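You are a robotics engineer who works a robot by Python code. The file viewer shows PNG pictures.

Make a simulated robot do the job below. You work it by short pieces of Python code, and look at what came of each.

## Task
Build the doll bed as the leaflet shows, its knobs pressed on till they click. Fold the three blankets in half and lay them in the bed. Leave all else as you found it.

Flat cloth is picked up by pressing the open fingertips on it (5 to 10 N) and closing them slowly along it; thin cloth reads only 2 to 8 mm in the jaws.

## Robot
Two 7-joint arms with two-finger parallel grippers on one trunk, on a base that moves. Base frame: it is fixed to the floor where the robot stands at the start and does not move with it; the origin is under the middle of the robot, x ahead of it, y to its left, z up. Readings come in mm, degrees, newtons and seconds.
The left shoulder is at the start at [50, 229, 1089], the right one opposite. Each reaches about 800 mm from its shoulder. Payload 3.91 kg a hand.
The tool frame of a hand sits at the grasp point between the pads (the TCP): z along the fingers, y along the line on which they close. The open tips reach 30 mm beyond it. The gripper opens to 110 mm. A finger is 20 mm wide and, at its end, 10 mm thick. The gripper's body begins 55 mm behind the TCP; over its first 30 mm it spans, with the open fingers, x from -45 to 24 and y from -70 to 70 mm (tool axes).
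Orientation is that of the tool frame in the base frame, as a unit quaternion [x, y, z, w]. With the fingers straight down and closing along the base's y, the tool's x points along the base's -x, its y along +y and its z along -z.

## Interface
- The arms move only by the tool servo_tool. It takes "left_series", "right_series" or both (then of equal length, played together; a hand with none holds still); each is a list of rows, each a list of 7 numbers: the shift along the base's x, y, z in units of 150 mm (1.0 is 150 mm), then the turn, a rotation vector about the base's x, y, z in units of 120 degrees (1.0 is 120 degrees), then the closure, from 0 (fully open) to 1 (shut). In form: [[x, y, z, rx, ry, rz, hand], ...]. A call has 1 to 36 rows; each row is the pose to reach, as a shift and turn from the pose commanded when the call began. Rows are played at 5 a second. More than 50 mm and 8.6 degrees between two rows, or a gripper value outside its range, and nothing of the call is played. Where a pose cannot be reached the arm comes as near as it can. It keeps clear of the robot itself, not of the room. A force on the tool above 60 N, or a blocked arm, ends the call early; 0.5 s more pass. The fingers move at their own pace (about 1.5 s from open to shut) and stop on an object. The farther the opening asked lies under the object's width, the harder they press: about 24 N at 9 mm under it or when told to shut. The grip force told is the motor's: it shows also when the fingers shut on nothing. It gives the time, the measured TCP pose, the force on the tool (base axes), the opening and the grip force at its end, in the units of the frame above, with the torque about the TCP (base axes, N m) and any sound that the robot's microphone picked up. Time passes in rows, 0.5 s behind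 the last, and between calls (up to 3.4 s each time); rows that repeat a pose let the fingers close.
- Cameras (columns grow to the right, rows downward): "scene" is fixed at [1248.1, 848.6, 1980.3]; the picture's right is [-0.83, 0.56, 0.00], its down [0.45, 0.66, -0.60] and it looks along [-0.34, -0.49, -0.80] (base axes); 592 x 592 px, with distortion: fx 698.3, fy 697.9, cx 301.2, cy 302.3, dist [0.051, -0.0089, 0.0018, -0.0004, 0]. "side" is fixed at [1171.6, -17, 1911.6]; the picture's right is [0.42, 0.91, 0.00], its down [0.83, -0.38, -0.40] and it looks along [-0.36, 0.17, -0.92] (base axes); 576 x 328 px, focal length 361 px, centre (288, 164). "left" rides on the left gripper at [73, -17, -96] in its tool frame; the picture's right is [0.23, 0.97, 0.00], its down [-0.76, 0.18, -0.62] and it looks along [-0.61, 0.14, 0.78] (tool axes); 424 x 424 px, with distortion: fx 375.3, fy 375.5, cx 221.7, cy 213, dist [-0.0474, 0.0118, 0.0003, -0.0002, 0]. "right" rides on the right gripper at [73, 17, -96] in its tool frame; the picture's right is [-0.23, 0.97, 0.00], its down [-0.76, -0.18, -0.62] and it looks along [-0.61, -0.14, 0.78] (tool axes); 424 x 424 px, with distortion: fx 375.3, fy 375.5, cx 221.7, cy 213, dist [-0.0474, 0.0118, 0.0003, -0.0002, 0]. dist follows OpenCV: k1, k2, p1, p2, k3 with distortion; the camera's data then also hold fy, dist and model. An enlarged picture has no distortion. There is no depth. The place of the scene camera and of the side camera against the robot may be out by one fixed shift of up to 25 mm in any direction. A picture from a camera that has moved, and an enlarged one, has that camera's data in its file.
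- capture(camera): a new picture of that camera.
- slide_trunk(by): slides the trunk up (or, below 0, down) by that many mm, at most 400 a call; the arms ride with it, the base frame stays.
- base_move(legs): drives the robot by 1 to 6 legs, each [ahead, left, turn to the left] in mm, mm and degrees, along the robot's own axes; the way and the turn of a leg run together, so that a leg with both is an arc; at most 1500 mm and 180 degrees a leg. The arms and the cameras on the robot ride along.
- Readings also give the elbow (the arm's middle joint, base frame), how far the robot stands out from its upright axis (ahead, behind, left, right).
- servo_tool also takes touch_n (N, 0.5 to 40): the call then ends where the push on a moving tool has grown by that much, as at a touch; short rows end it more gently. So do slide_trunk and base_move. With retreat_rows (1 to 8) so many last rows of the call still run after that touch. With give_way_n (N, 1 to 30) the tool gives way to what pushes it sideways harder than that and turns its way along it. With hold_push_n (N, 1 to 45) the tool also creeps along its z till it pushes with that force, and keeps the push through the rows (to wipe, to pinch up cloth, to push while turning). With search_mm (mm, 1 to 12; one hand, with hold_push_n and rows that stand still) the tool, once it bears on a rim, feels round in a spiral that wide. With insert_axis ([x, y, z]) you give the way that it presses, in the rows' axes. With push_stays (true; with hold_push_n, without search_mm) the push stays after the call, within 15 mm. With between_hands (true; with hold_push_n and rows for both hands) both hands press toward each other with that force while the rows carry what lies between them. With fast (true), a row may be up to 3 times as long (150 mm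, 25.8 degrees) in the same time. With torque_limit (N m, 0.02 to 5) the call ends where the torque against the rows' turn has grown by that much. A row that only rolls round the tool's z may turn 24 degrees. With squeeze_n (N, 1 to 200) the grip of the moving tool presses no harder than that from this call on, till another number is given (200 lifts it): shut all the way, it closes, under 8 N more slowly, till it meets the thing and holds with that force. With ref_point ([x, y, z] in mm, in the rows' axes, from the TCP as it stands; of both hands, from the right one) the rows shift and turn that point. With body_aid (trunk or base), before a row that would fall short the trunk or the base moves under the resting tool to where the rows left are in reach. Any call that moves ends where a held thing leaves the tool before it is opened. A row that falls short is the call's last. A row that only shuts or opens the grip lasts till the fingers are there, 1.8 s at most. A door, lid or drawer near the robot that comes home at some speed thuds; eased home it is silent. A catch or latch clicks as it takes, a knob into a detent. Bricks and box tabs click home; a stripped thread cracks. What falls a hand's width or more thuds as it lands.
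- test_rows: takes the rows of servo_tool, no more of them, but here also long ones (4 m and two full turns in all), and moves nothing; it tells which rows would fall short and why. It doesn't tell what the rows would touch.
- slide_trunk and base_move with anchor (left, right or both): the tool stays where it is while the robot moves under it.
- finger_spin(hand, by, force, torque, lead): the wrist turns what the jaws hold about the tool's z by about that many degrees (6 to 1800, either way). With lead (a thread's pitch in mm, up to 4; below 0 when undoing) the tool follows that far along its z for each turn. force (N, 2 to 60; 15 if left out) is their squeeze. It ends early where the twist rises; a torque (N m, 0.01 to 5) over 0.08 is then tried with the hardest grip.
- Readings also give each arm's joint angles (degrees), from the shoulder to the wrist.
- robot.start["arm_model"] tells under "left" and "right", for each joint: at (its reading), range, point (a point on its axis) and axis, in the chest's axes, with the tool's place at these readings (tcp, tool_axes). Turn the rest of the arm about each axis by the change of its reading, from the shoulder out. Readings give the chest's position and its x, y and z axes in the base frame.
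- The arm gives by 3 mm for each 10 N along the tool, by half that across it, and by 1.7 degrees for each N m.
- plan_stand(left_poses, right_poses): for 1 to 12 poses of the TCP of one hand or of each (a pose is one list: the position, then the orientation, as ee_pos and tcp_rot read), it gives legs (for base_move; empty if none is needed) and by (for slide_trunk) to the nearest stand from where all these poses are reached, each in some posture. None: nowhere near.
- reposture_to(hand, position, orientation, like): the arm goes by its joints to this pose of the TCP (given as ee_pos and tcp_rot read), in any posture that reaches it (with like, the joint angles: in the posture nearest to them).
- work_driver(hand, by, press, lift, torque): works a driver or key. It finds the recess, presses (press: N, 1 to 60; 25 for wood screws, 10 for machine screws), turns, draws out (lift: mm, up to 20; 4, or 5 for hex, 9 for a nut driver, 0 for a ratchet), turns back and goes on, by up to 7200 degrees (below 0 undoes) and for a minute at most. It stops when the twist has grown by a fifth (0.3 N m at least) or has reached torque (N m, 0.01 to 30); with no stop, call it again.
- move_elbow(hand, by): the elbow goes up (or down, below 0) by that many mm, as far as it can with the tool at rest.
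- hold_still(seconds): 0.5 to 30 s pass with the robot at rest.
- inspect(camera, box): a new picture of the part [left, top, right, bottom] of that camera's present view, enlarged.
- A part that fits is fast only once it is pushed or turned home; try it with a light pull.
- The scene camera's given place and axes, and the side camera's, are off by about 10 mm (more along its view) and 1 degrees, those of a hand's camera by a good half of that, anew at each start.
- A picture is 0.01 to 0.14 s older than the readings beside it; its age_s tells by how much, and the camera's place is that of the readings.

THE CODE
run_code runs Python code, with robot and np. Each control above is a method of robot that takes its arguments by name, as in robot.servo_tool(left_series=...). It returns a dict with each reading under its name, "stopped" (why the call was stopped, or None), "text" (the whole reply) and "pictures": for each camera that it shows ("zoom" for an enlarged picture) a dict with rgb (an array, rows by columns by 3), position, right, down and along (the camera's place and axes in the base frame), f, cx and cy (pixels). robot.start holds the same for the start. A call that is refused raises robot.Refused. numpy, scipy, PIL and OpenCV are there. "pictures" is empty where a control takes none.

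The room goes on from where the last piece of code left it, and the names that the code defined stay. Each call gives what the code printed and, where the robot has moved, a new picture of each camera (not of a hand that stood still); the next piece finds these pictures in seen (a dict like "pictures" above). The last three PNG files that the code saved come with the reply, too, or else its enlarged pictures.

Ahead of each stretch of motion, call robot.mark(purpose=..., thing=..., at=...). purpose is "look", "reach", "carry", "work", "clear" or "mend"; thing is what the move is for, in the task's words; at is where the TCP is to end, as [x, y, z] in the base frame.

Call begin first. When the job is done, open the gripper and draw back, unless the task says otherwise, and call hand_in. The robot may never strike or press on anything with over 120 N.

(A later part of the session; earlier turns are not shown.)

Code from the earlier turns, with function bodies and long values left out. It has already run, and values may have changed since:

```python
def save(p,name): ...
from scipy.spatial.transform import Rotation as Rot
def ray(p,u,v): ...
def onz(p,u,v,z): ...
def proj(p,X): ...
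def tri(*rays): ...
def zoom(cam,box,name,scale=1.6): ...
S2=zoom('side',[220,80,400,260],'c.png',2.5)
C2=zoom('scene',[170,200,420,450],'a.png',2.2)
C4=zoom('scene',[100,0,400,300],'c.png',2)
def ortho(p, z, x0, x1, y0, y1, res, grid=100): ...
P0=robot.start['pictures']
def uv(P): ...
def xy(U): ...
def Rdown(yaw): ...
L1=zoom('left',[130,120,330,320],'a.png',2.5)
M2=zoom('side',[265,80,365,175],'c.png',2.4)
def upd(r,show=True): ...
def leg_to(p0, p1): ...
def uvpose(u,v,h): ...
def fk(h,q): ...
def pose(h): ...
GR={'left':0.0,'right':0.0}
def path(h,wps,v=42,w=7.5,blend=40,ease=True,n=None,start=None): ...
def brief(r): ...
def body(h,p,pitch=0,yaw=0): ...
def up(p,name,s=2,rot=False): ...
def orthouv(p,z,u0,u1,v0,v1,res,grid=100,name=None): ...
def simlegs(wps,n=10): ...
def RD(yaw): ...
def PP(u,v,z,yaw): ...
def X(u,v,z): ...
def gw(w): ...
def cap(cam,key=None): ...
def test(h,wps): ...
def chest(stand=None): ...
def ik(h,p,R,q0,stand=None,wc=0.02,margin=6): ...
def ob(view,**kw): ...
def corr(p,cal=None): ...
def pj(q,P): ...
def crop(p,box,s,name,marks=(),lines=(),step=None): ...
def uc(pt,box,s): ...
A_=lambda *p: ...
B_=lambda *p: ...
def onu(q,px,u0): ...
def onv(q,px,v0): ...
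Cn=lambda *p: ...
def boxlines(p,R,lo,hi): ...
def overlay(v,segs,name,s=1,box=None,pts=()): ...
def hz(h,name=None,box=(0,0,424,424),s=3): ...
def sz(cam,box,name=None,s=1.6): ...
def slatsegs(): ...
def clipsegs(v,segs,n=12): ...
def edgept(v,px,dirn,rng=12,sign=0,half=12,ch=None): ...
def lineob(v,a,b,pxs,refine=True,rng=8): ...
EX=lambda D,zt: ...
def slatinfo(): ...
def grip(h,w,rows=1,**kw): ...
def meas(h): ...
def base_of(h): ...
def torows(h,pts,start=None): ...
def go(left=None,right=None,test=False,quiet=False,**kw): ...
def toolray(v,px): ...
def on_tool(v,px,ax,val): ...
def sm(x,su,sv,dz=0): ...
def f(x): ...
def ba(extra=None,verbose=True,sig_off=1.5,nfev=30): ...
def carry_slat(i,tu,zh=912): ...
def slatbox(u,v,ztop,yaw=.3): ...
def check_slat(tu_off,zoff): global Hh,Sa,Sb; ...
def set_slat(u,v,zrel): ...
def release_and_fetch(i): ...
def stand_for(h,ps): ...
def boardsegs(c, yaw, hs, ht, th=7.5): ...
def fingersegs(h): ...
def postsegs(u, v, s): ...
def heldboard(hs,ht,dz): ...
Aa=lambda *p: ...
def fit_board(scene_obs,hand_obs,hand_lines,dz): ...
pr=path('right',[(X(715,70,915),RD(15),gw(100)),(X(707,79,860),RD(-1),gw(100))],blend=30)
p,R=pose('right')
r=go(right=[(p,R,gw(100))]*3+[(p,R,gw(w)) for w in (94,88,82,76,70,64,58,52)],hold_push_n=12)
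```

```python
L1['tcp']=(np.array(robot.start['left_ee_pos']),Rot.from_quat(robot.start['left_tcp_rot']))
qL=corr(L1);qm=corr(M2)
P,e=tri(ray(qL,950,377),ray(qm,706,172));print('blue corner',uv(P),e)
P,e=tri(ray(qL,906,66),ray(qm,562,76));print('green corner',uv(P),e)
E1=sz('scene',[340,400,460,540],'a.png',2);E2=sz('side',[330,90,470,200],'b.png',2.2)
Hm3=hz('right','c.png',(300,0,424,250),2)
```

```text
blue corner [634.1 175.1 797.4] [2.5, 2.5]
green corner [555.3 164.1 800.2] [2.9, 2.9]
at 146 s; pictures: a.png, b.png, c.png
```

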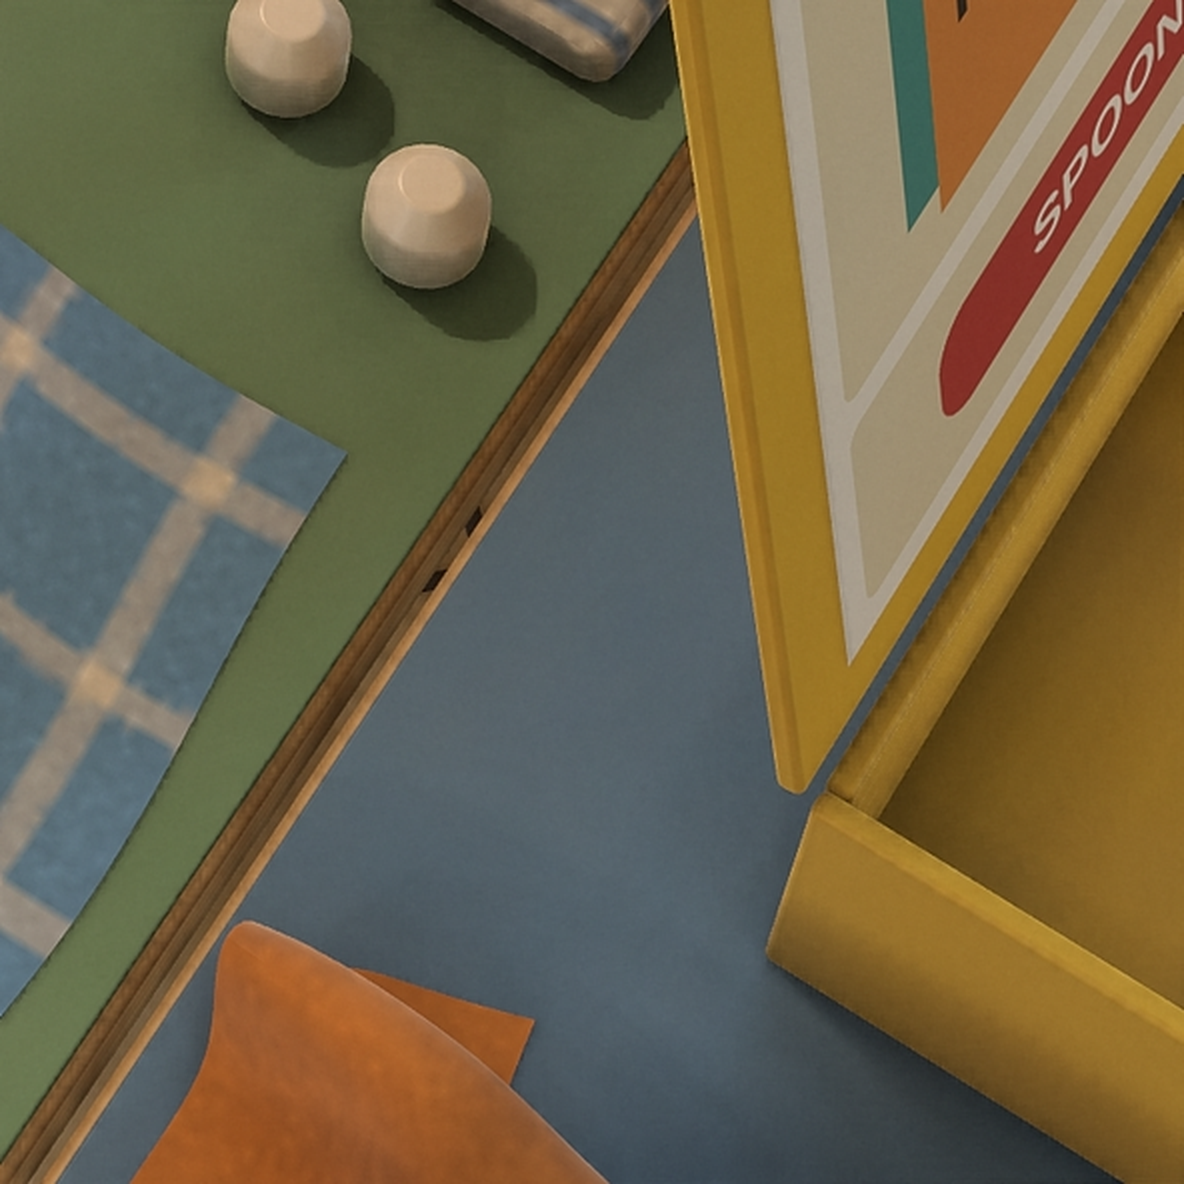

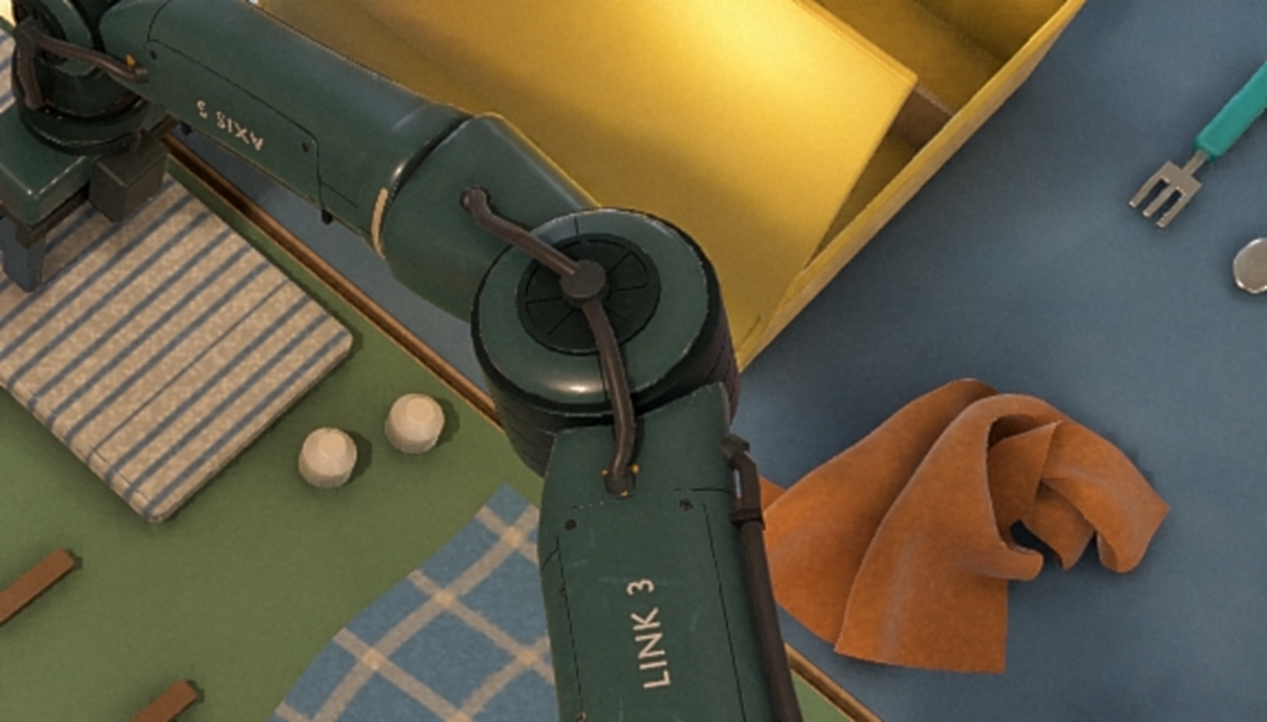

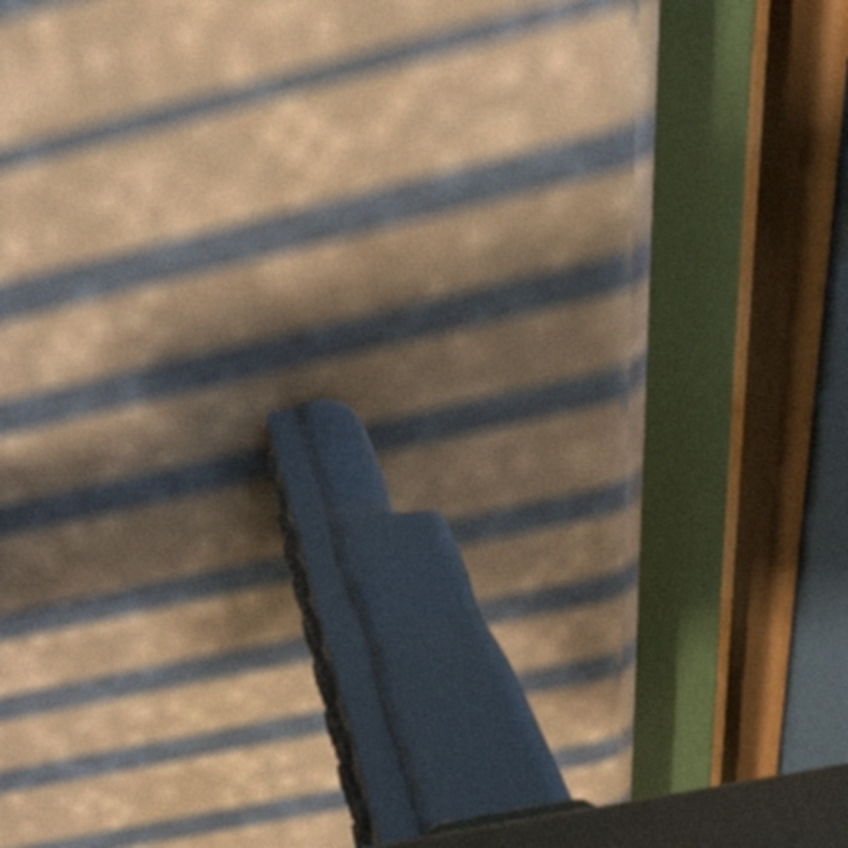

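```python
print('box base',uv(onz(corr(E1),766,955,801)))
c0=corr(dict(P0['scene'],cam='scene'));s0=corr(dict(P0['side'],cam='side'))
for a,b in [((1029/2,489/2),(861/2.5,79/2.5)),((820/2,790/2),(1105/2.5,252/2.5)),((850/2,985/2),(1060/2.5,330/2.5))]:
    P,e=tri(ray(c0,*a),ray(s0,*b));print('lid',uv(P),e)
for n,a,b in [('leaf top',(corr(C4),860,307),(corr(S2),124,40)),('leaf bot',(corr(C2),555,137),(corr(S2),383,424)),('stand corner',(corr(C2),545,160),(corr(S2),392,432))]:
    P,e=tri(ray(*a),ray(*b));print(n,uv(P),e)
RZ=Rot.from_euler('z',20,degrees=True)
def Rax(z,x):
    z=np.array(z,float);z/=np.linalg.norm(z);x=np.array(x,float);x-=z*(x@z);x/=np.linalg.norm(x)
    return RZ*Rot.from_matrix(np.stack([x,np.cross(z,x),z],1))
def lean(l,az):  # tool z for a hand whose top leans by l toward azimuth az
    l,az=np.radians(l),np.radians(az);return -np.array([np.sin(l)*np.cos(az),np.sin(l)*np.sin(az),np.cos(l)])
def tcp_from_tip(tip,R): return X(*tip)-R.apply([0,0,30])
def L7(p,R): return [float(x) for x in list(p)+list(R.as_quat())]
def hands(c,rot,off=60,l=45,az=-45):
    # c: mattress bottom centre (u,v,z); rot: its turn
    Rm=Rot.from_euler('z',rot,degrees=True);Rw=RZ*Rm*RZ.inv()
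    Rr=Rw*RD(90);Rl=Rw*Rax(lean(l,az),[np.cos(np.radians(az+90)),np.sin(np.radians(az+90)),0])
    tr=np.array(c)+Rm.apply([off,84.5,6]);tl=np.array(c)+Rm.apply([off+6,-84,11])
    return (tcp_from_tip(tl,Rl),Rl),(tcp_from_tip(tr,Rr),Rr)
for off in (50,65,80):
    Lp,Rp=hands((719,47,801),0,off);Lq,Rq=hands((832,-498.5,880),90,off)
    print(off,'pick',stand_for(None,([L7(*Lp)],[L7(*Rp)])),'place',stand_for(None,([L7(*Lq)],[L7(*Rq)])))
```

```text
box base [1001.   272.7  801. ]
lid [ 672.1  210.  1140.1] [1.2, 1.2]
lid [ 998.5  210.6 1142.9] [2.3, 2.3]
lid [1001.8  272.8  903.6] [6.6, 6.6]
leaf top [ 549.3 -247.1 1194.2] [0.1, 0.1]
leaf bot [ 700.1 -244.9  935. ] [0.1, 0.1]
stand corner [ 707.1 -243.8  929.7] [1.1, 1.1]
50 pick None place None
65 pick None place None
80 pick None place None
at 146 s; pictures: scene, side
```

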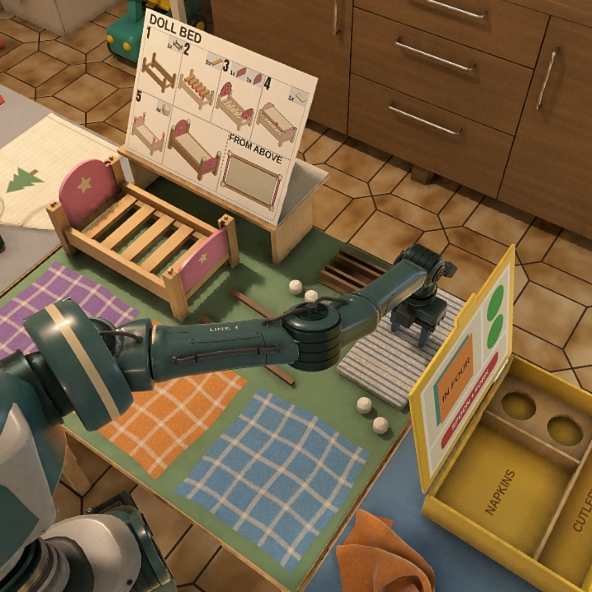

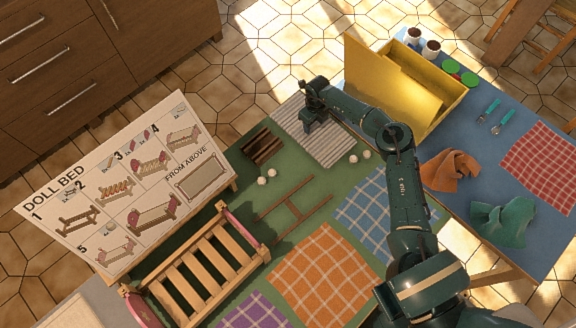

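```python
def shoulder(h,st):
    c,Rc=chest(st);return uv(c+Rc.apply([50,229 if h=='left' else -229,0]))
def wrist(P): return uv(P[0]-P[1].apply([0,0,190]))
for off in (50,65,80):
    Lp,Rp=hands((719,47,801),0,off);Lq,Rq=hands((832,-498.5,880),90,off)
    for nm,(L,R_),vs,z in [('pick',(Lp,Rp),(-80,-130,-180),1030),('place',(Lq,Rq),(-250,-300,-350),1090)]:
        for v0 in vs:
            best=min((max(np.linalg.norm(shoulder('left',(1440,v0,h,z))-wrist(L)),np.linalg.norm(shoulder('right',(1440,v0,h,z))-wrist(R_))),h) for h in range(-200,-120,2))
            print(off,nm,v0,np.round(best),end=' | ')
        print()
Lp,Rp=hands((719,47,801),0,65);Lq,Rq=hands((832,-498.5,880),90,65)
for st,(L,R_) in [((1440,-130,-174,1040),(Lp,Rp)),((1440,-300,-142,1090),(Lq,Rq))]:
    print(ik('left',*L,np.array([100,40,110,50,60,-40,0.]),st),ik('left',*L,np.array([-30,130,44,50,100,-60,60.]),st));print(ik('right',*R_,np.array([100,40,-110,50,-60,80,-80.]),st))
for nm,h,P in [('pickL','left',Lp),('pickR','right',Rp),('placeL','left',Lq),('placeR','right',Rq)]: print(nm,stand_for(h,[L7(*P)]))
for uu in (880,860,840,820,800):
    print(uu,stand_for(None,([PP(uu,-370,830,180)],[PP(uu,-130,830,180)])))
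```

```text
50 pick -80 [ 582. -168.] | 50 pick -130 [ 590. -170.] | 50 pick -180 [ 603. -172.] | 
50 place -250 [ 574. -128.] | 50 place -300 [ 569. -134.] | 50 place -350 [ 569. -142.] | 
65 pick -80 [ 567. -170.] | 65 pick -130 [ 576. -172.] | 65 pick -180 [ 589. -174.] | 
65 place -250 [ 571. -130.] | 65 place -300 [ 569. -136.] | 65 place -350 [ 570. -144.] | 
80 pick -80 [ 552. -170.] | 80 pick -130 [ 561. -172.] | 80 pick -180 [ 574. -174.] | 
80 place -250 [ 569. -132.] | 80 place -300 [ 569. -138.] | 80 place -350 [ 572. -146.] | 
(array([ 66.9,  -6.1, -59.9,  53.7,  52.6, -54.8,  88.9]), np.float64(0.01733372261478884), array([1124.7, -343. ,  929. ])) (array([-66. , 147. ,  57.2, 105.8,  79.1, -17.3, 123.4]), np.float64(209.3157434419664), array([1181.5, -543. , 1139.6]))
(array([  96.6,   29.1, -112.6,   42. ,  -71.6,   81.6,  -73.6]), np.float64(0.00019726763062141017), array([1074.9,  197.3, 1064.5]))
(array([  89.3,  -23. ,  147. ,    2. , -137.3,  -61.4,  108.1]), np.float64(314.9727705638981), array([1245.2, -601.9, 1069.7])) (array([-66. , 147. ,  73.5, 118.2,  71.5, -53.7, 172. ]), np.float64(305.77757975338415), array([1439.1, -785.1, 1194.9]))
(array([  99.5,   27.8, -113.3,   41. ,  -70.2,   84.3, -131.5]), np.float64(0.0005808410230862903), array([ 959.9, -221.9, 1128.9]))
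pickL ([1461.0, -133.0], -198, -100.0)
pickR ([1461.0, -133.0], -123, -100.0)
placeL ([1437.0, -204.0], -168, 0.0)
placeR ([1462.0, -370.0], -108, 0.0)
880 ([1414.0, -275.0], -168, -100.0)
860 ([1414.0, -275.0], -168, -100.0)
840 ([371.0, -327.0], -168, -100.0)
820 ([371.0, -327.0], -168, -100.0)
800 ([371.0, -327.0], -168, -100.0)
at 146 s; pictures: scene, side
```

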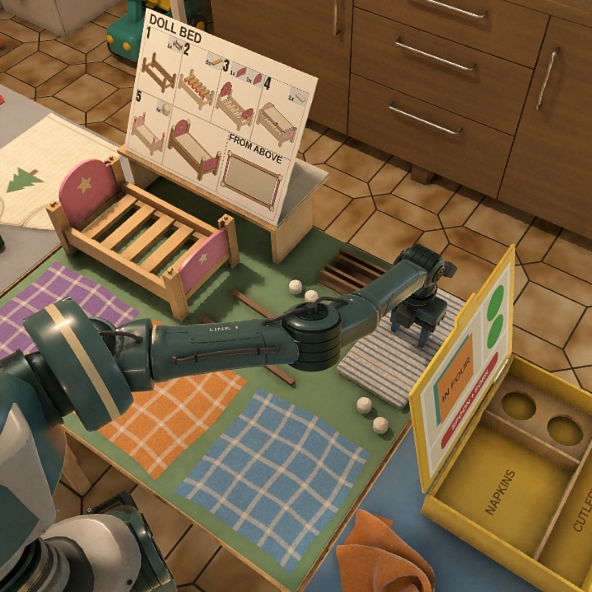

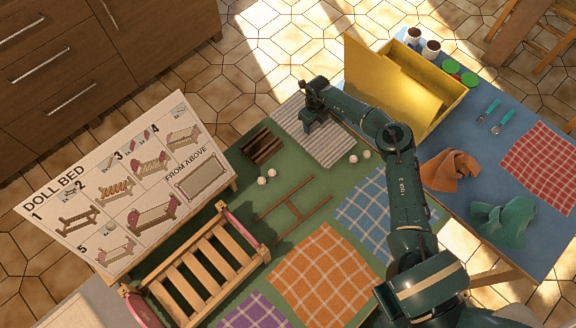

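```python
qe=corr(E2);print('stick ends',[uv(onz(qe,*a,809)) for a in [(60,548),(78,566),(180,680),(198,698)]])
def hands(c,rot,off=76,l=35,lr=10,gap=(0,0)):
    Rm=Rot.from_euler('z',rot,degrees=True);Rw=RZ*Rm*RZ.inv()
    Rr=Rax(lean(lr,-90),[0,-1,0]);Rl=Rax(lean(l,-90),[0,-1,0])
    # right: inner side face meets the upper edge; left: upper tip edge meets the side face
    tr=np.array(c)+Rm.apply([off,74.5+10.2+2.3+gap[1],8]);tl=np.array(c)+Rm.apply([off,-74.5-8.2-gap[0],8.2])
    return (tcp_from_tip(tl,Rw*Rl),Rw*Rl),(tcp_from_tip(tr,Rw*Rr),Rw*Rr)
SP=(1422,-115,-182,1090);SQ=(1422,-330,-160,1090)
seq=[(SP,(717,57,801),-1),(SP,(730,50,900),5),(SP,(780,0,970),35),(SP,(822,-50,975),68),(SQ,(832,-498.5,975),90),(SQ,(832,-498.5,881),90)]
for seed in ([90,10,-90,45,70,-50,0.],[90,10,-90,45,-110,50,0.]):
    ql=np.array(seed);qr=np.array([100,30,-110,45,-70,80,-80.])
    for st,c,rot in seq:
        L,R_=hands(c,rot)
        ql,el,bl=ik('left',*L,ql,st);qr,er,br=ik('right',*R_,qr,st)
        print(c,rot,'L',ql.round().astype(int),round(el,1),bl.round(),wrist(L).round(),'R',qr.round().astype(int),round(er,1),br.round(),wrist(R_).round())
```

```text
stick ends [array([825.2, -43.6, 809. ]), array([838.1, -44.2, 809. ]), array([914.3, -52. , 809. ]), array([926.7, -52.6, 809. ])]
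(717, 57, 801) -1 L [ 80 -12 -82   8 113 -71 -77] 1.8 [1073. -247. 1039.] [ 789. -153.  989.] R [  91   14 -112   38  -81   81  -68] 0.0 [1077.  185. 1086.] [ 794.  104. 1026.]
(730, 50, 900) 5 L [ 89   6 -88  48 112 -65 -46] 0.0 [1053. -345. 1085.] [ 824. -151. 1088.] R [ 102   17 -115   44  -76   87  -73] 0.0 [1086.  199. 1146.] [ 801.  105. 1125.]
(780, 0, 970) 35 L [100  18 -91  90  87 -60  22] 0.0 [1065. -409. 1142.] [ 962. -128. 1158.] R [ 110   16 -115   46  -73   88 -100] 0.0 [1095.  192. 1186.] [ 814.   84. 1195.]
(822, -50, 975) 68 L [106   8 -94  97  72 -75  73] 0.0 [1066. -357. 1175.] [1044.  -58. 1163.] R [ 108    8 -113   38  -70   85 -133] 0.0 [1084.  149. 1179.] [ 805.   39. 1200.]
(832, -498.5, 975) 90 L [104   8 -91  95  71 -76  71] 0.0 [1179. -689. 1162.] [1041. -423. 1163.] R [ 106    4 -113   29  -70   87 -137] 0.0 [1014. -232. 1170.] [ 783. -423. 1200.]
(832, -498.5, 881) 90 L [ 90   9 -93  97  56 -75  74] 0.0 [1171. -693. 1087.] [1041. -423. 1069.] R [  96    8 -104   38  -83   80 -131] 0.0 [ 998. -212. 1118.] [ 783. -423. 1106.]
(717, 57, 801) -1 L [ 80 -12 -84   8 -65  71 102] 1.7 [1073. -247. 1039.] [ 789. -153.  989.] R [  91   14 -112   38  -81   81  -68] 0.0 [1077.  185. 1086.] [ 794.  104. 1026.]
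(730, 50, 900) 5 L [ 89 -16 -57   2 -91  80 111] 32.1 [1075. -228. 1098.] [ 824. -151. 1088.] R [ 102   17 -115   44  -76   87  -73] 0.0 [1086.  199. 1146.] [ 801.  105. 1125.]
(780, 0, 970) 35 L [101 -23 -90   3 -68  81 152] 128.3 [1096. -193. 1142.] [ 962. -128. 1158.] R [ 110   16 -115   46  -73   88 -100] 0.0 [1095.  192. 1186.] [ 814.   84. 1195.]
(822, -50, 975) 68 L [ 163  -23 -147  110   28    4  172] 57.6 [1270. -208. 1354.] [1044.  -58. 1163.] R [ 108    8 -113   38  -70   85 -133] 0.0 [1084.  149. 1179.] [ 805.   39. 1200.]
(832, -498.5, 975) 90 L [ 162  -23 -147  109   28    3  172] 64.3 [1312. -474. 1352.] [1041. -423. 1163.] R [ 106    4 -113   29  -70   87 -137] 0.0 [1014. -232. 1170.] [ 783. -423. 1200.]
(832, -498.5, 881) 90 L [ 121   -3 -127   97   79  -43   89] 0.0 [1188. -622. 1240.] [1041. -423. 1069.] R [  96    8 -104   38  -83   80 -131] 0.0 [ 998. -212. 1118.] [ 783. -423. 1106.]
at 146 s; pictures: none, as the robot has not moved
```

```python
def hands(c,rot,off=90,l=38,lr=10,gap=(0,0)):
    Rm=Rot.from_euler('z',rot,degrees=True);Rw=RZ*Rm*RZ.inv()
    Rr=Rax(lean(lr,-90),[0,-1,0]);Rl=Rax(lean(l,-90),[0,-1,0])
    tr=np.array(c)+Rm.apply([off,74.5+10.2+2.3+gap[1],8]);tl=np.array(c)+Rm.apply([off,-74.5-7.9-gap[0],8.4])
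    return (tcp_from_tip(tl,Rw*Rl),Rw*Rl),(tcp_from_tip(tr,Rw*Rr),Rw*Rr)
LID=np.array([[u_,272-62*s,900+241*s] for u_ in np.linspace(672,1002,23) for s in np.linspace(0,1.05,16)])
def segd(P,a,b):
    t=np.clip((P-a)@(b-a)/((b-a)@(b-a)),0,1);return np.linalg.norm(P-(a+t[:,None]*(b-a)),axis=1).min()
def lidclear(S,W):
    d=np.linalg.norm(W-S);n=(W-S)/d;rr=np.sqrt(max(0,305.5**2-d*d/4));o=np.cross(n,[0,0,1]);o/=np.linalg.norm(o);up_=np.cross(o,n)
    out=[]
    for a in (0,.5):
        E=(S+W)/2+rr*(o*np.cos(a)+up_*np.sin(a));out.append(min(segd(LID,E,W)-48,segd(LID,S,E)-58))
    return np.round(out)
SP=(1418,-160,-184,1065);SQ=(1422,-330,-160,1065)
seq=[(SP,(715,44,801),-1),(SP,(720,38,845),0),(SP,(745,0,910),12),(SP,(790,-60,965),40),(SP,(822,-95,975),66),(SQ,(832,-498.5,975),90),(SQ,(832,-498.5,881),90)]
ql=np.array([90,10,-90,45,110,-60,-50.]);qr=np.array([100,30,-110,45,-70,80,-80.])
for st,c,rot in seq:
    L,R_=hands(c,rot)
    ql,el,bl=ik('left',*L,ql,st);qr,er,br=ik('right',*R_,qr,st)
    print(c,rot,'L',ql.round().astype(int),round(el,1),round(np.linalg.norm(shoulder('left',st)-wrist(L))),'R',qr.round().astype(int),round(er,1),round(np.linalg.norm(shoulder('right',st)-wrist(R_))),'lid',lidclear(shoulder('right',st),wrist(R_)),'LW-Rforearm',round(segd(wrist(L)[None],br,wrist(R_))))
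```

```text
(715, 44, 801) -1 L [ 81   0 -89  34 118 -63 -63] 0.0 595 R [  94   18 -113   44  -81   82  -68] 0.0 580 lid [33. 32.] LW-Rforearm 270
(720, 38, 845) 0 L [ 86   5 -90  44 118 -63 -55] 0.0 581 R [ 100   19 -114   48  -78   85  -68] 0.0 574 lid [24. 24.] LW-Rforearm 270
(745, 0, 910) 12 L [ 96  18 -94  74 110 -54 -23] 0.0 511 R [ 108   19 -115   52  -75   88  -77] 0.0 566 lid [20. 23.] LW-Rforearm 270
(790, -60, 965) 40 L [110  22 -98 100  85 -54  39] 0.0 422 R [ 113   14 -115   49  -71   88 -104] 0.0 571 lid [35. 50.] LW-Rforearm 257
(822, -95, 975) 66 L [112  10 -96 101  74 -73  76] 0.0 419 R [ 111    7 -114   38  -68   87 -132] 0.0 589 lid [66. 78.] LW-Rforearm 189
(832, -498.5, 975) 90 L [107   7 -92  95  71 -76  73] 0.0 441 R [ 109    6 -113   31  -69   89 -138] 0.0 599 lid [353. 355.] LW-Rforearm 169
(832, -498.5, 881) 90 L [ 92   7 -93  98  55 -76  76] 0.0 432 R [ 101   11 -110   41  -77   80 -131] 0.0 585 lid [339. 342.] LW-Rforearm 193
at 146 s; pictures: none, as the robot has not moved
```

```python
p,R=pose('right');U=uv(p);g=GR['right']
robot.mark(purpose='work',thing='mattress',at=list(X(U[0]+8,U[1]-35,U[2])))
pts=[(X(U[0]+8*s,U[1]-35*s,U[2]),R,g) for s in (.1,.3,.55,.8,.95,1,1)]
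r=go(right=pts,hold_push_n=6)
print(r.get('right_mean force'))
MS=sz('scene',[315,255,475,415],'a.png',1.6);Hm=hz('right','b.png',s=2)
```

```text
t=147.2 stopped=None
 left uv[1443.4 -676.6 1210.2] zax[-0.277, -0.648, -0.709] yax[0.92, -0.392, -0.001] F[ 0.1 -0.  -0.4] T[-0.11, -0.02, 0.05] w109.9 gf0.0 q[-25 139  56 121  94 -61  71] elb[1787.7 -488.7 1372. ]
 right uv[714.7  47.  849.2] zax[-0.001, 0.004, -1.0] yax[0.019, 1.0, 0.004] F[-2.3  4.4  6.8] T[0.09, 0.06, 0.02] w51.8 gf0.2 q[  92  123 -116   58  -78   69    6] elb[ 997.    49.  1141.9]
 base uv[1437.4 -204.2] hd -108.2 chest z 1155
 right joints allow a turn about the tool's z of: [170.0, -170.0] | stops so far: 1
None
at 147 s; pictures: scene, right, side, a.png, b.png
```

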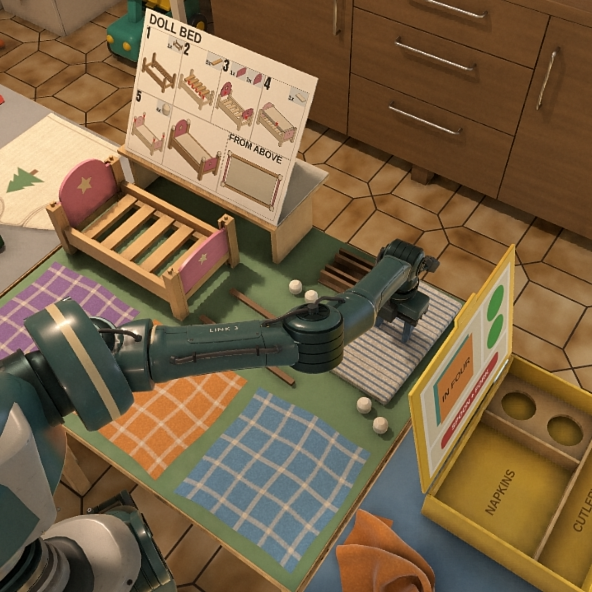

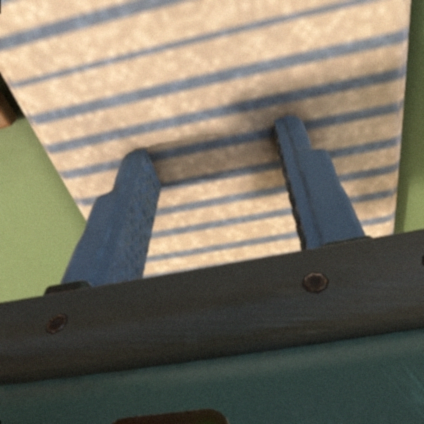

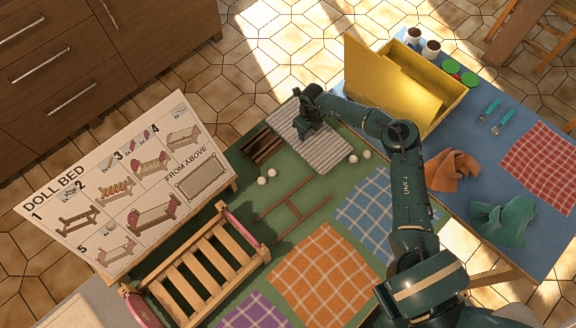

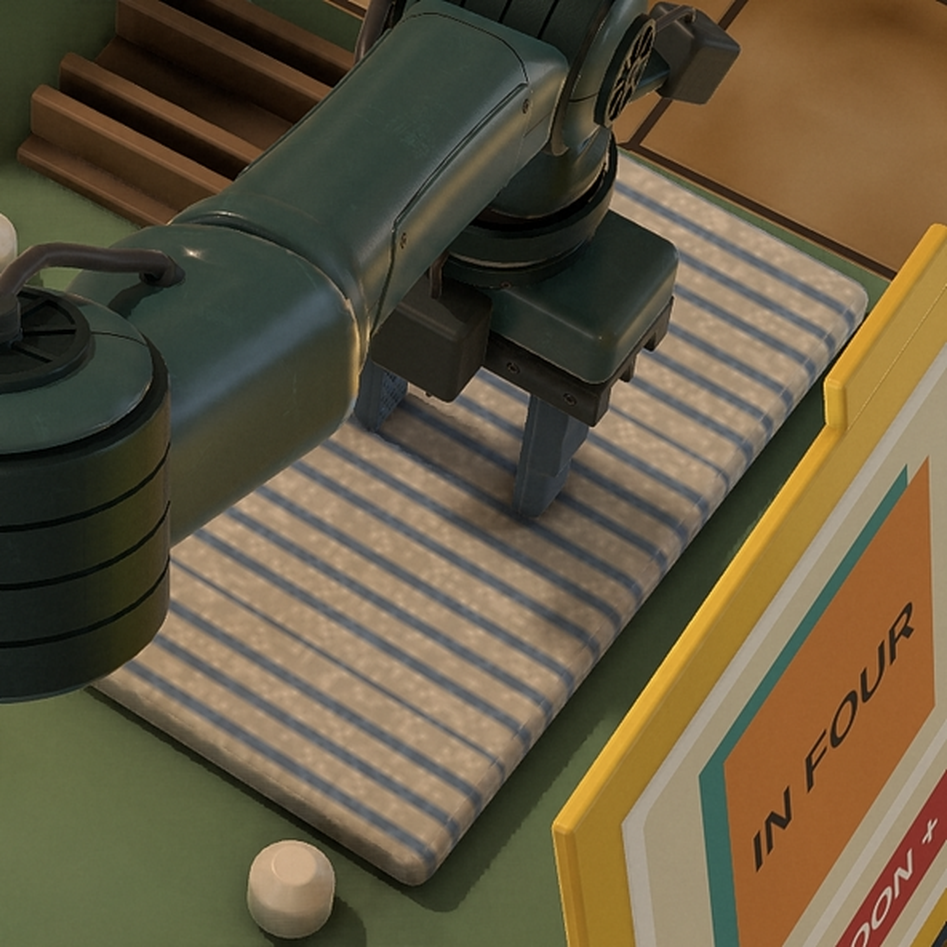

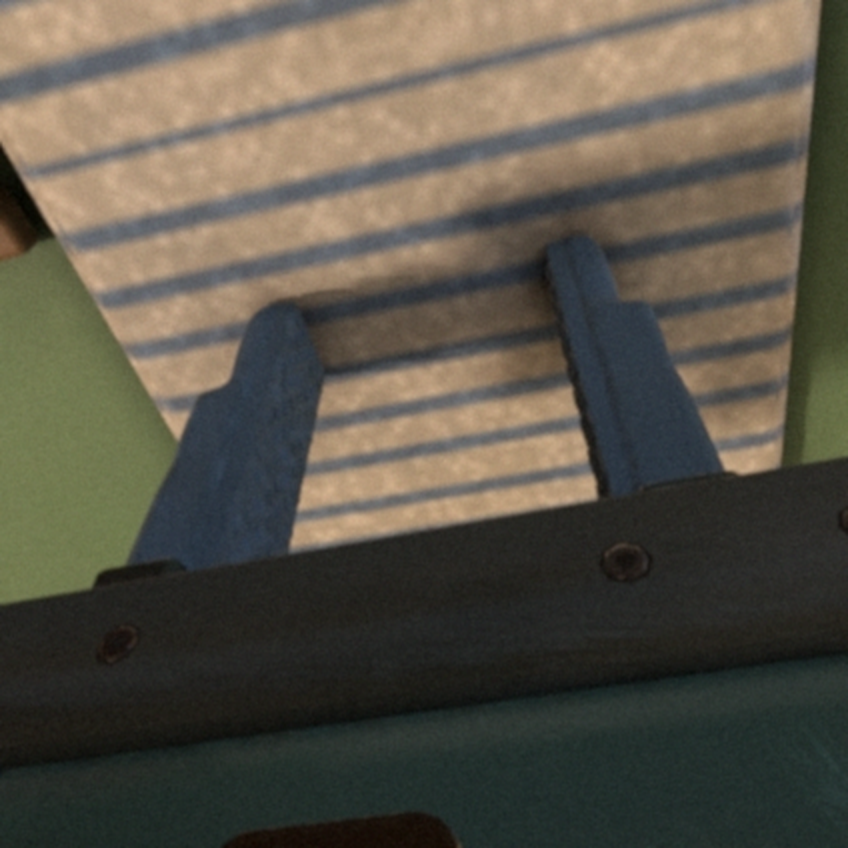

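```python
Lp,Rp=hands((712,49,801),-2)
p,R=pose('right');U=uv(p)
robot.mark(purpose='reach',thing='mattress',at=list(Rp[0]))
pr=path('right',[(X(U[0],U[1],895),None,gw(50)),(X(812,10,1000),Rp[1],gw(50))],blend=25)
t=go(right=pr,test=True)
r=go(right=pr,quiet=True)
# left pre-pose: given at the coming stand, mapped back to the present one
def remap(P,st_from,st_to):
    c1,R1=chest(st_from);c2,R2=chest(st_to);return c2+R2.apply(R1.inv().apply(P[0]-c1)),R2*R1.inv()*P[1]
SP1=(1418,-160,-184,1155)
Lpre=(X(880,-190,1050),Lp[1])
ql,e,_=ik('left',*Lpre,np.array([90,10,-90,45,110,-60,-50.]),SP1);print(ql,e)
Lnow=remap(Lpre,SP1,None);print(uv(Lnow[0]))
robot.mark(purpose='reach',thing='mattress',at=list(Lp[0]))
try:
    r=upd(robot.reposture_to(hand='left',position=[float(x) for x in Lnow[0]],orientation=[float(x) for x in Lnow[1].as_quat()],like=[float(x) for x in ql]),False);brief(r)
except robot.Refused as ex: print('refused',ex)
CMD={'left':None,'right':None}
legs,o=simlegs([SP[:3]],6);print(legs);print(o)
```

```text
15 every row is in reach
[ 92.9  35.2 -86.3  82.6 117.3 -67.1 -44.5] 0.0003702939006770666
[1338.4 -732.3 1050.5]
t=155.6 stopped=None
 left uv[1338.3 -732.4 1050.8] zax[-0.592, 0.168, -0.788] yax[-0.275, -0.961, 0.001] F[ 0.5  0.1 -0.8] T[-0.08, 0.07, 0.03] w109.9 gf0.0 q[ 90  35 -82  83 114 -69 -43] elb[1713.  -623.6 1159.1]
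 right uv[812.    7.4 998.2] zax[0.013, 0.177, -0.984] yax[-0.999, 0.032, -0.007] F[-0.2 -0.2  0.4] T[0.03, -0.01, -0.02] w49.0 gf0.1 q[ 72 143 -86  99 -86  86 -59] elb[1080.7   95.  1228.8]
 base uv[1437.4 -204.2] hd -108.2 chest z 1156
 stops so far: 1
[[-9.208271767964495, -51.21800036747356, -75.8]]
[[1430.3 -199.3 -120.8]
 [1424.5 -193.  -133.5]
 [1420.1 -185.5 -146.1]
 [1417.5 -177.2 -158.7]
 [1416.8 -168.6 -171.4]
 [1418.  -160.  -184. ]]
at 156 s; pictures: scene, right, left, side
```

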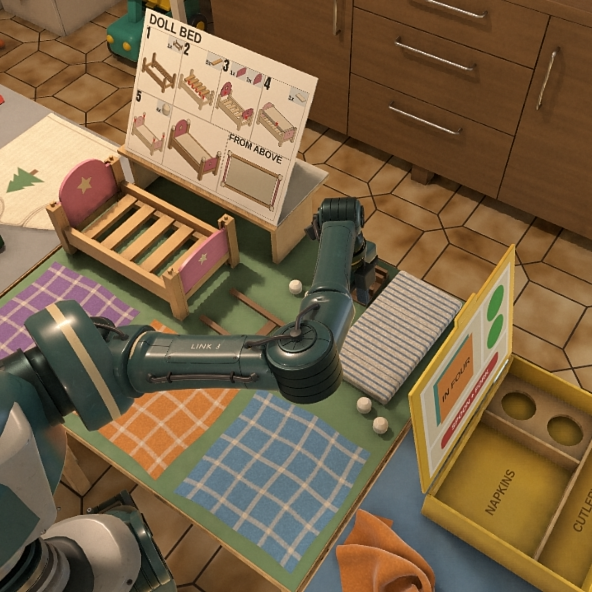

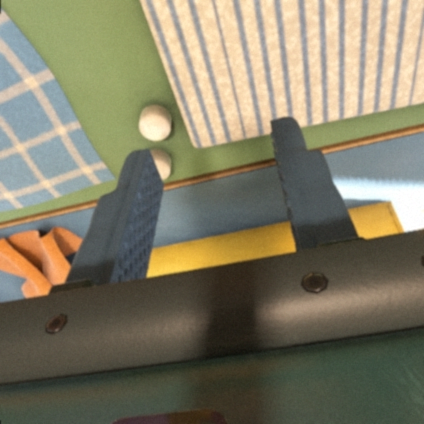

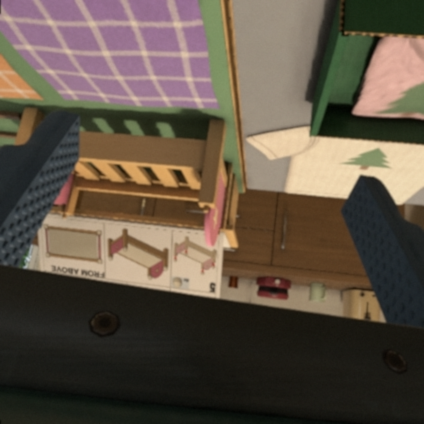

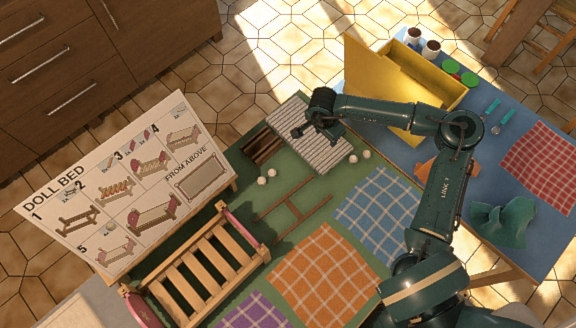

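```python
legs,o=simlegs([(1440,-195,-150),SP[:3]],3);print(legs);print(o)
r=upd(robot.base_move(legs=legs,anchor='right'),False);brief(r)
CMD={'left':None,'right':None}
HL=hz('left','a.png',s=2.5);HR=hz('right','b.png',s=2.5);MY=sz('side',[255,80,375,180],'c.png',2.2);MS=sz('scene',[315,255,475,415],None,2)
```

```text
[[-8.99534064693693, -3.925079520019689, -41.80000000000001], [13.76391723545353, -39.630800495693535, -34.0]]
[[1437.5 -201.  -122.1]
 [1438.4 -197.8 -136.1]
 [1440.  -195.  -150. ]
 [1430.4 -184.9 -161.3]
 [1423.  -173.  -172.7]
 [1418.  -160.  -184. ]]
t=167.0 stopped=None
 left uv[ 882.5 -188.4 1050.7] zax[0.02, 0.616, -0.788] yax[-0.999, 0.033, 0.001] F[ 0.3 -0.5 -0.1] T[0.0, 0.09, 0.04] w109.9 gf0.1 q[ 90  35 -82  83 114 -69 -43] elb[1078.2 -525.4 1159. ]
 right uv[812.2   5.8 998.6] zax[0.014, 0.178, -0.984] yax[-0.999, 0.032, -0.009] F[ 0.1 -0.   0.3] T[-0.01, 0.01, 0.01] w49.0 gf0.1 q[  87    5  -72   40 -114  104  -60] elb[1077.8  101.6 1145.2]
 base uv[1419.1 -160.5] hd -184.1 chest z 1155
 stops so far: 1
at 167 s; pictures: scene, left, side, a.png, b.png, c.png
```

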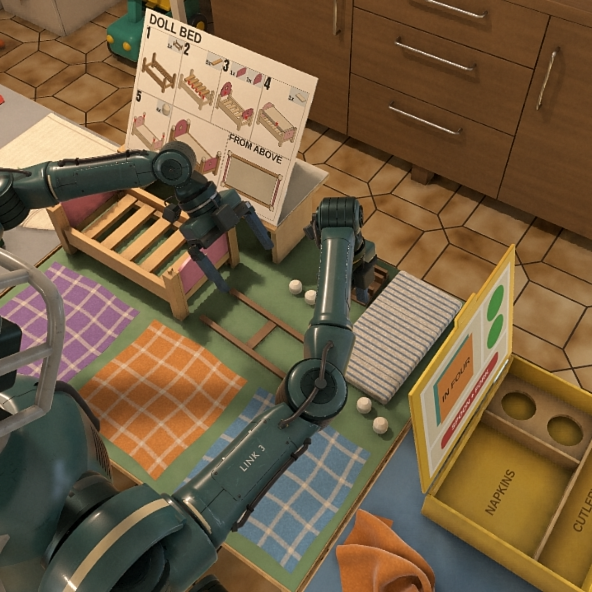

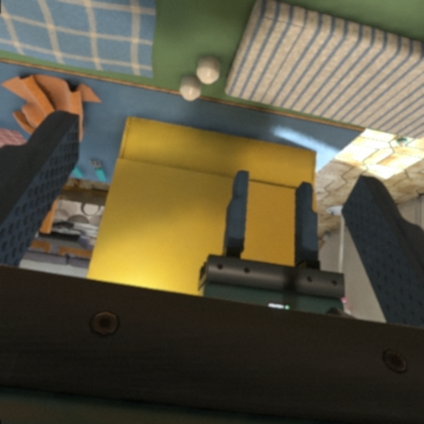

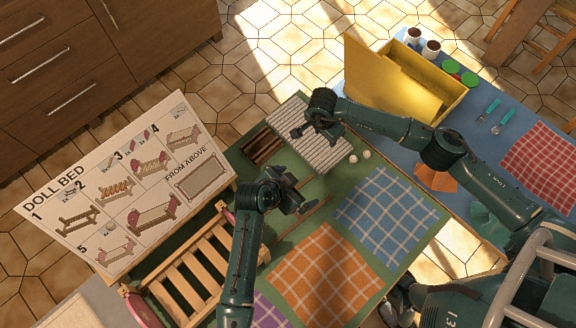

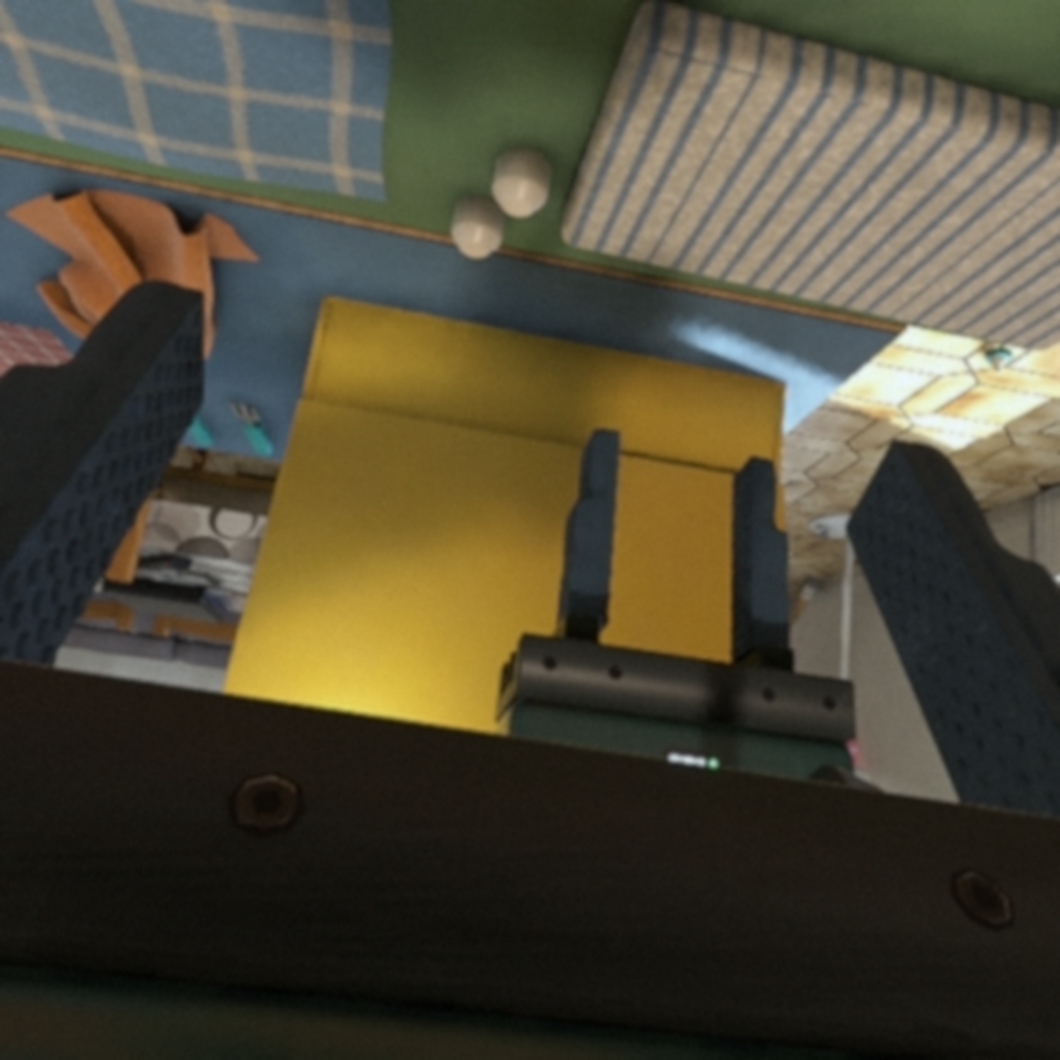

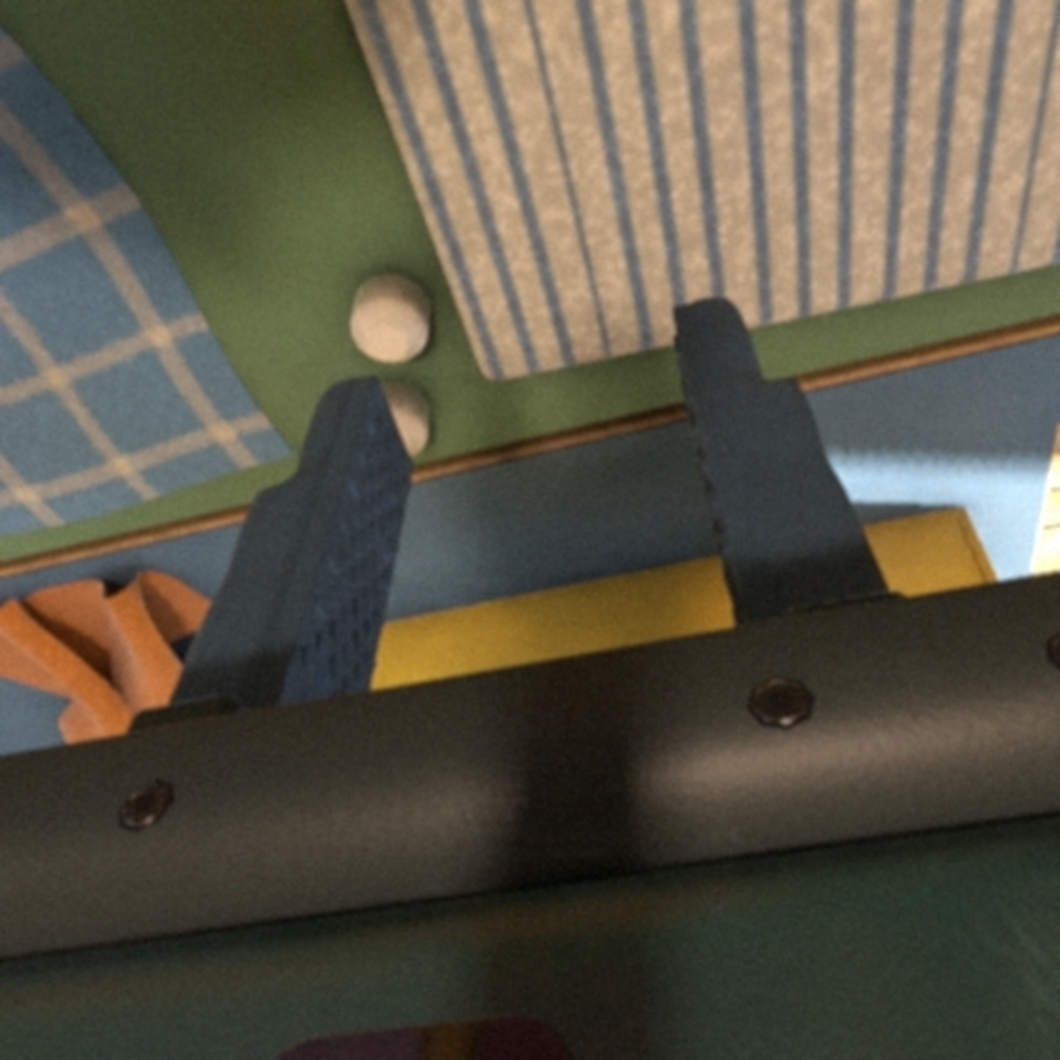

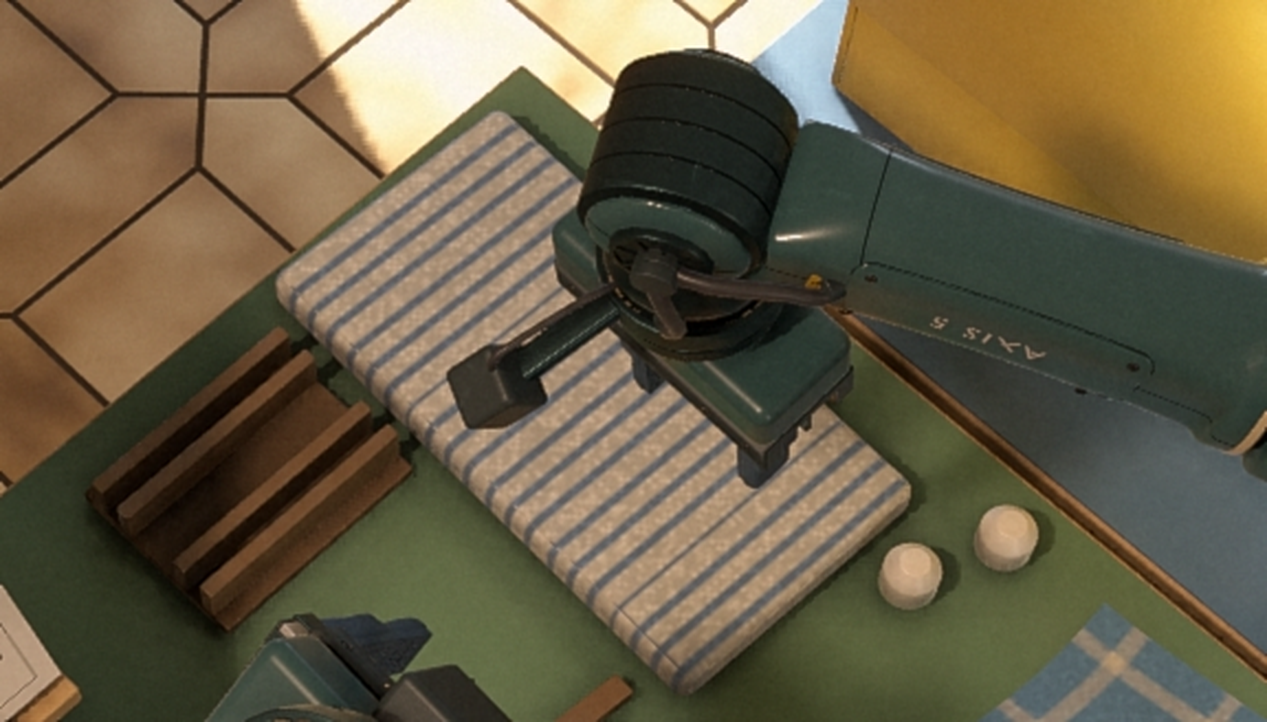

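```python
import inspect as _i
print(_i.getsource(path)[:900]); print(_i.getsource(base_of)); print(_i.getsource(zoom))
S0=sz('scene',(0,0,592,592),'s0.png',1.6)
S1=sz('side',(0,0,576,328),'s1.png',1.8)
print(S0['rgb'].shape,S1['rgb'].shape)
```

```text
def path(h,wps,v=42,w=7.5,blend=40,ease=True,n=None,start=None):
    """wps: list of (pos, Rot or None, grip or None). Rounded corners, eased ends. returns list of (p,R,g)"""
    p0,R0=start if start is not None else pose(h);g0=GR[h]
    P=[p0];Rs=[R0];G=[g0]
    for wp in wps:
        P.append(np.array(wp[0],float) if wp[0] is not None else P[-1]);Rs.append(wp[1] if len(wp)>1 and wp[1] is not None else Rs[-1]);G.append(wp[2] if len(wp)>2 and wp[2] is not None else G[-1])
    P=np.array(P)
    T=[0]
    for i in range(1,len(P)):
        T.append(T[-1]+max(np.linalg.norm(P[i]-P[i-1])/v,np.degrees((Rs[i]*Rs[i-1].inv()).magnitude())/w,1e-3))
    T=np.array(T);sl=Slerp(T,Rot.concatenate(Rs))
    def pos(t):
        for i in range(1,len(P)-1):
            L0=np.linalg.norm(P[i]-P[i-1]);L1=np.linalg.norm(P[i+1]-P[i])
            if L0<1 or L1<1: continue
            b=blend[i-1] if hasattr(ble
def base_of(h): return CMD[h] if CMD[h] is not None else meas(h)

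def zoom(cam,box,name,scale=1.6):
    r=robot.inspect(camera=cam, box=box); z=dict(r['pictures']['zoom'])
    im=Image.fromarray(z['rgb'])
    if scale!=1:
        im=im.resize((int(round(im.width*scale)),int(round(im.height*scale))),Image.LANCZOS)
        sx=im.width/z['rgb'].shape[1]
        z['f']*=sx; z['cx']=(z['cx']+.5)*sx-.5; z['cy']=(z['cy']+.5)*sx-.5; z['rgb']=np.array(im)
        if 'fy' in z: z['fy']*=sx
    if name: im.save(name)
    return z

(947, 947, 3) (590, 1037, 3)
at 167 s; pictures: s0.png, s1.png
```

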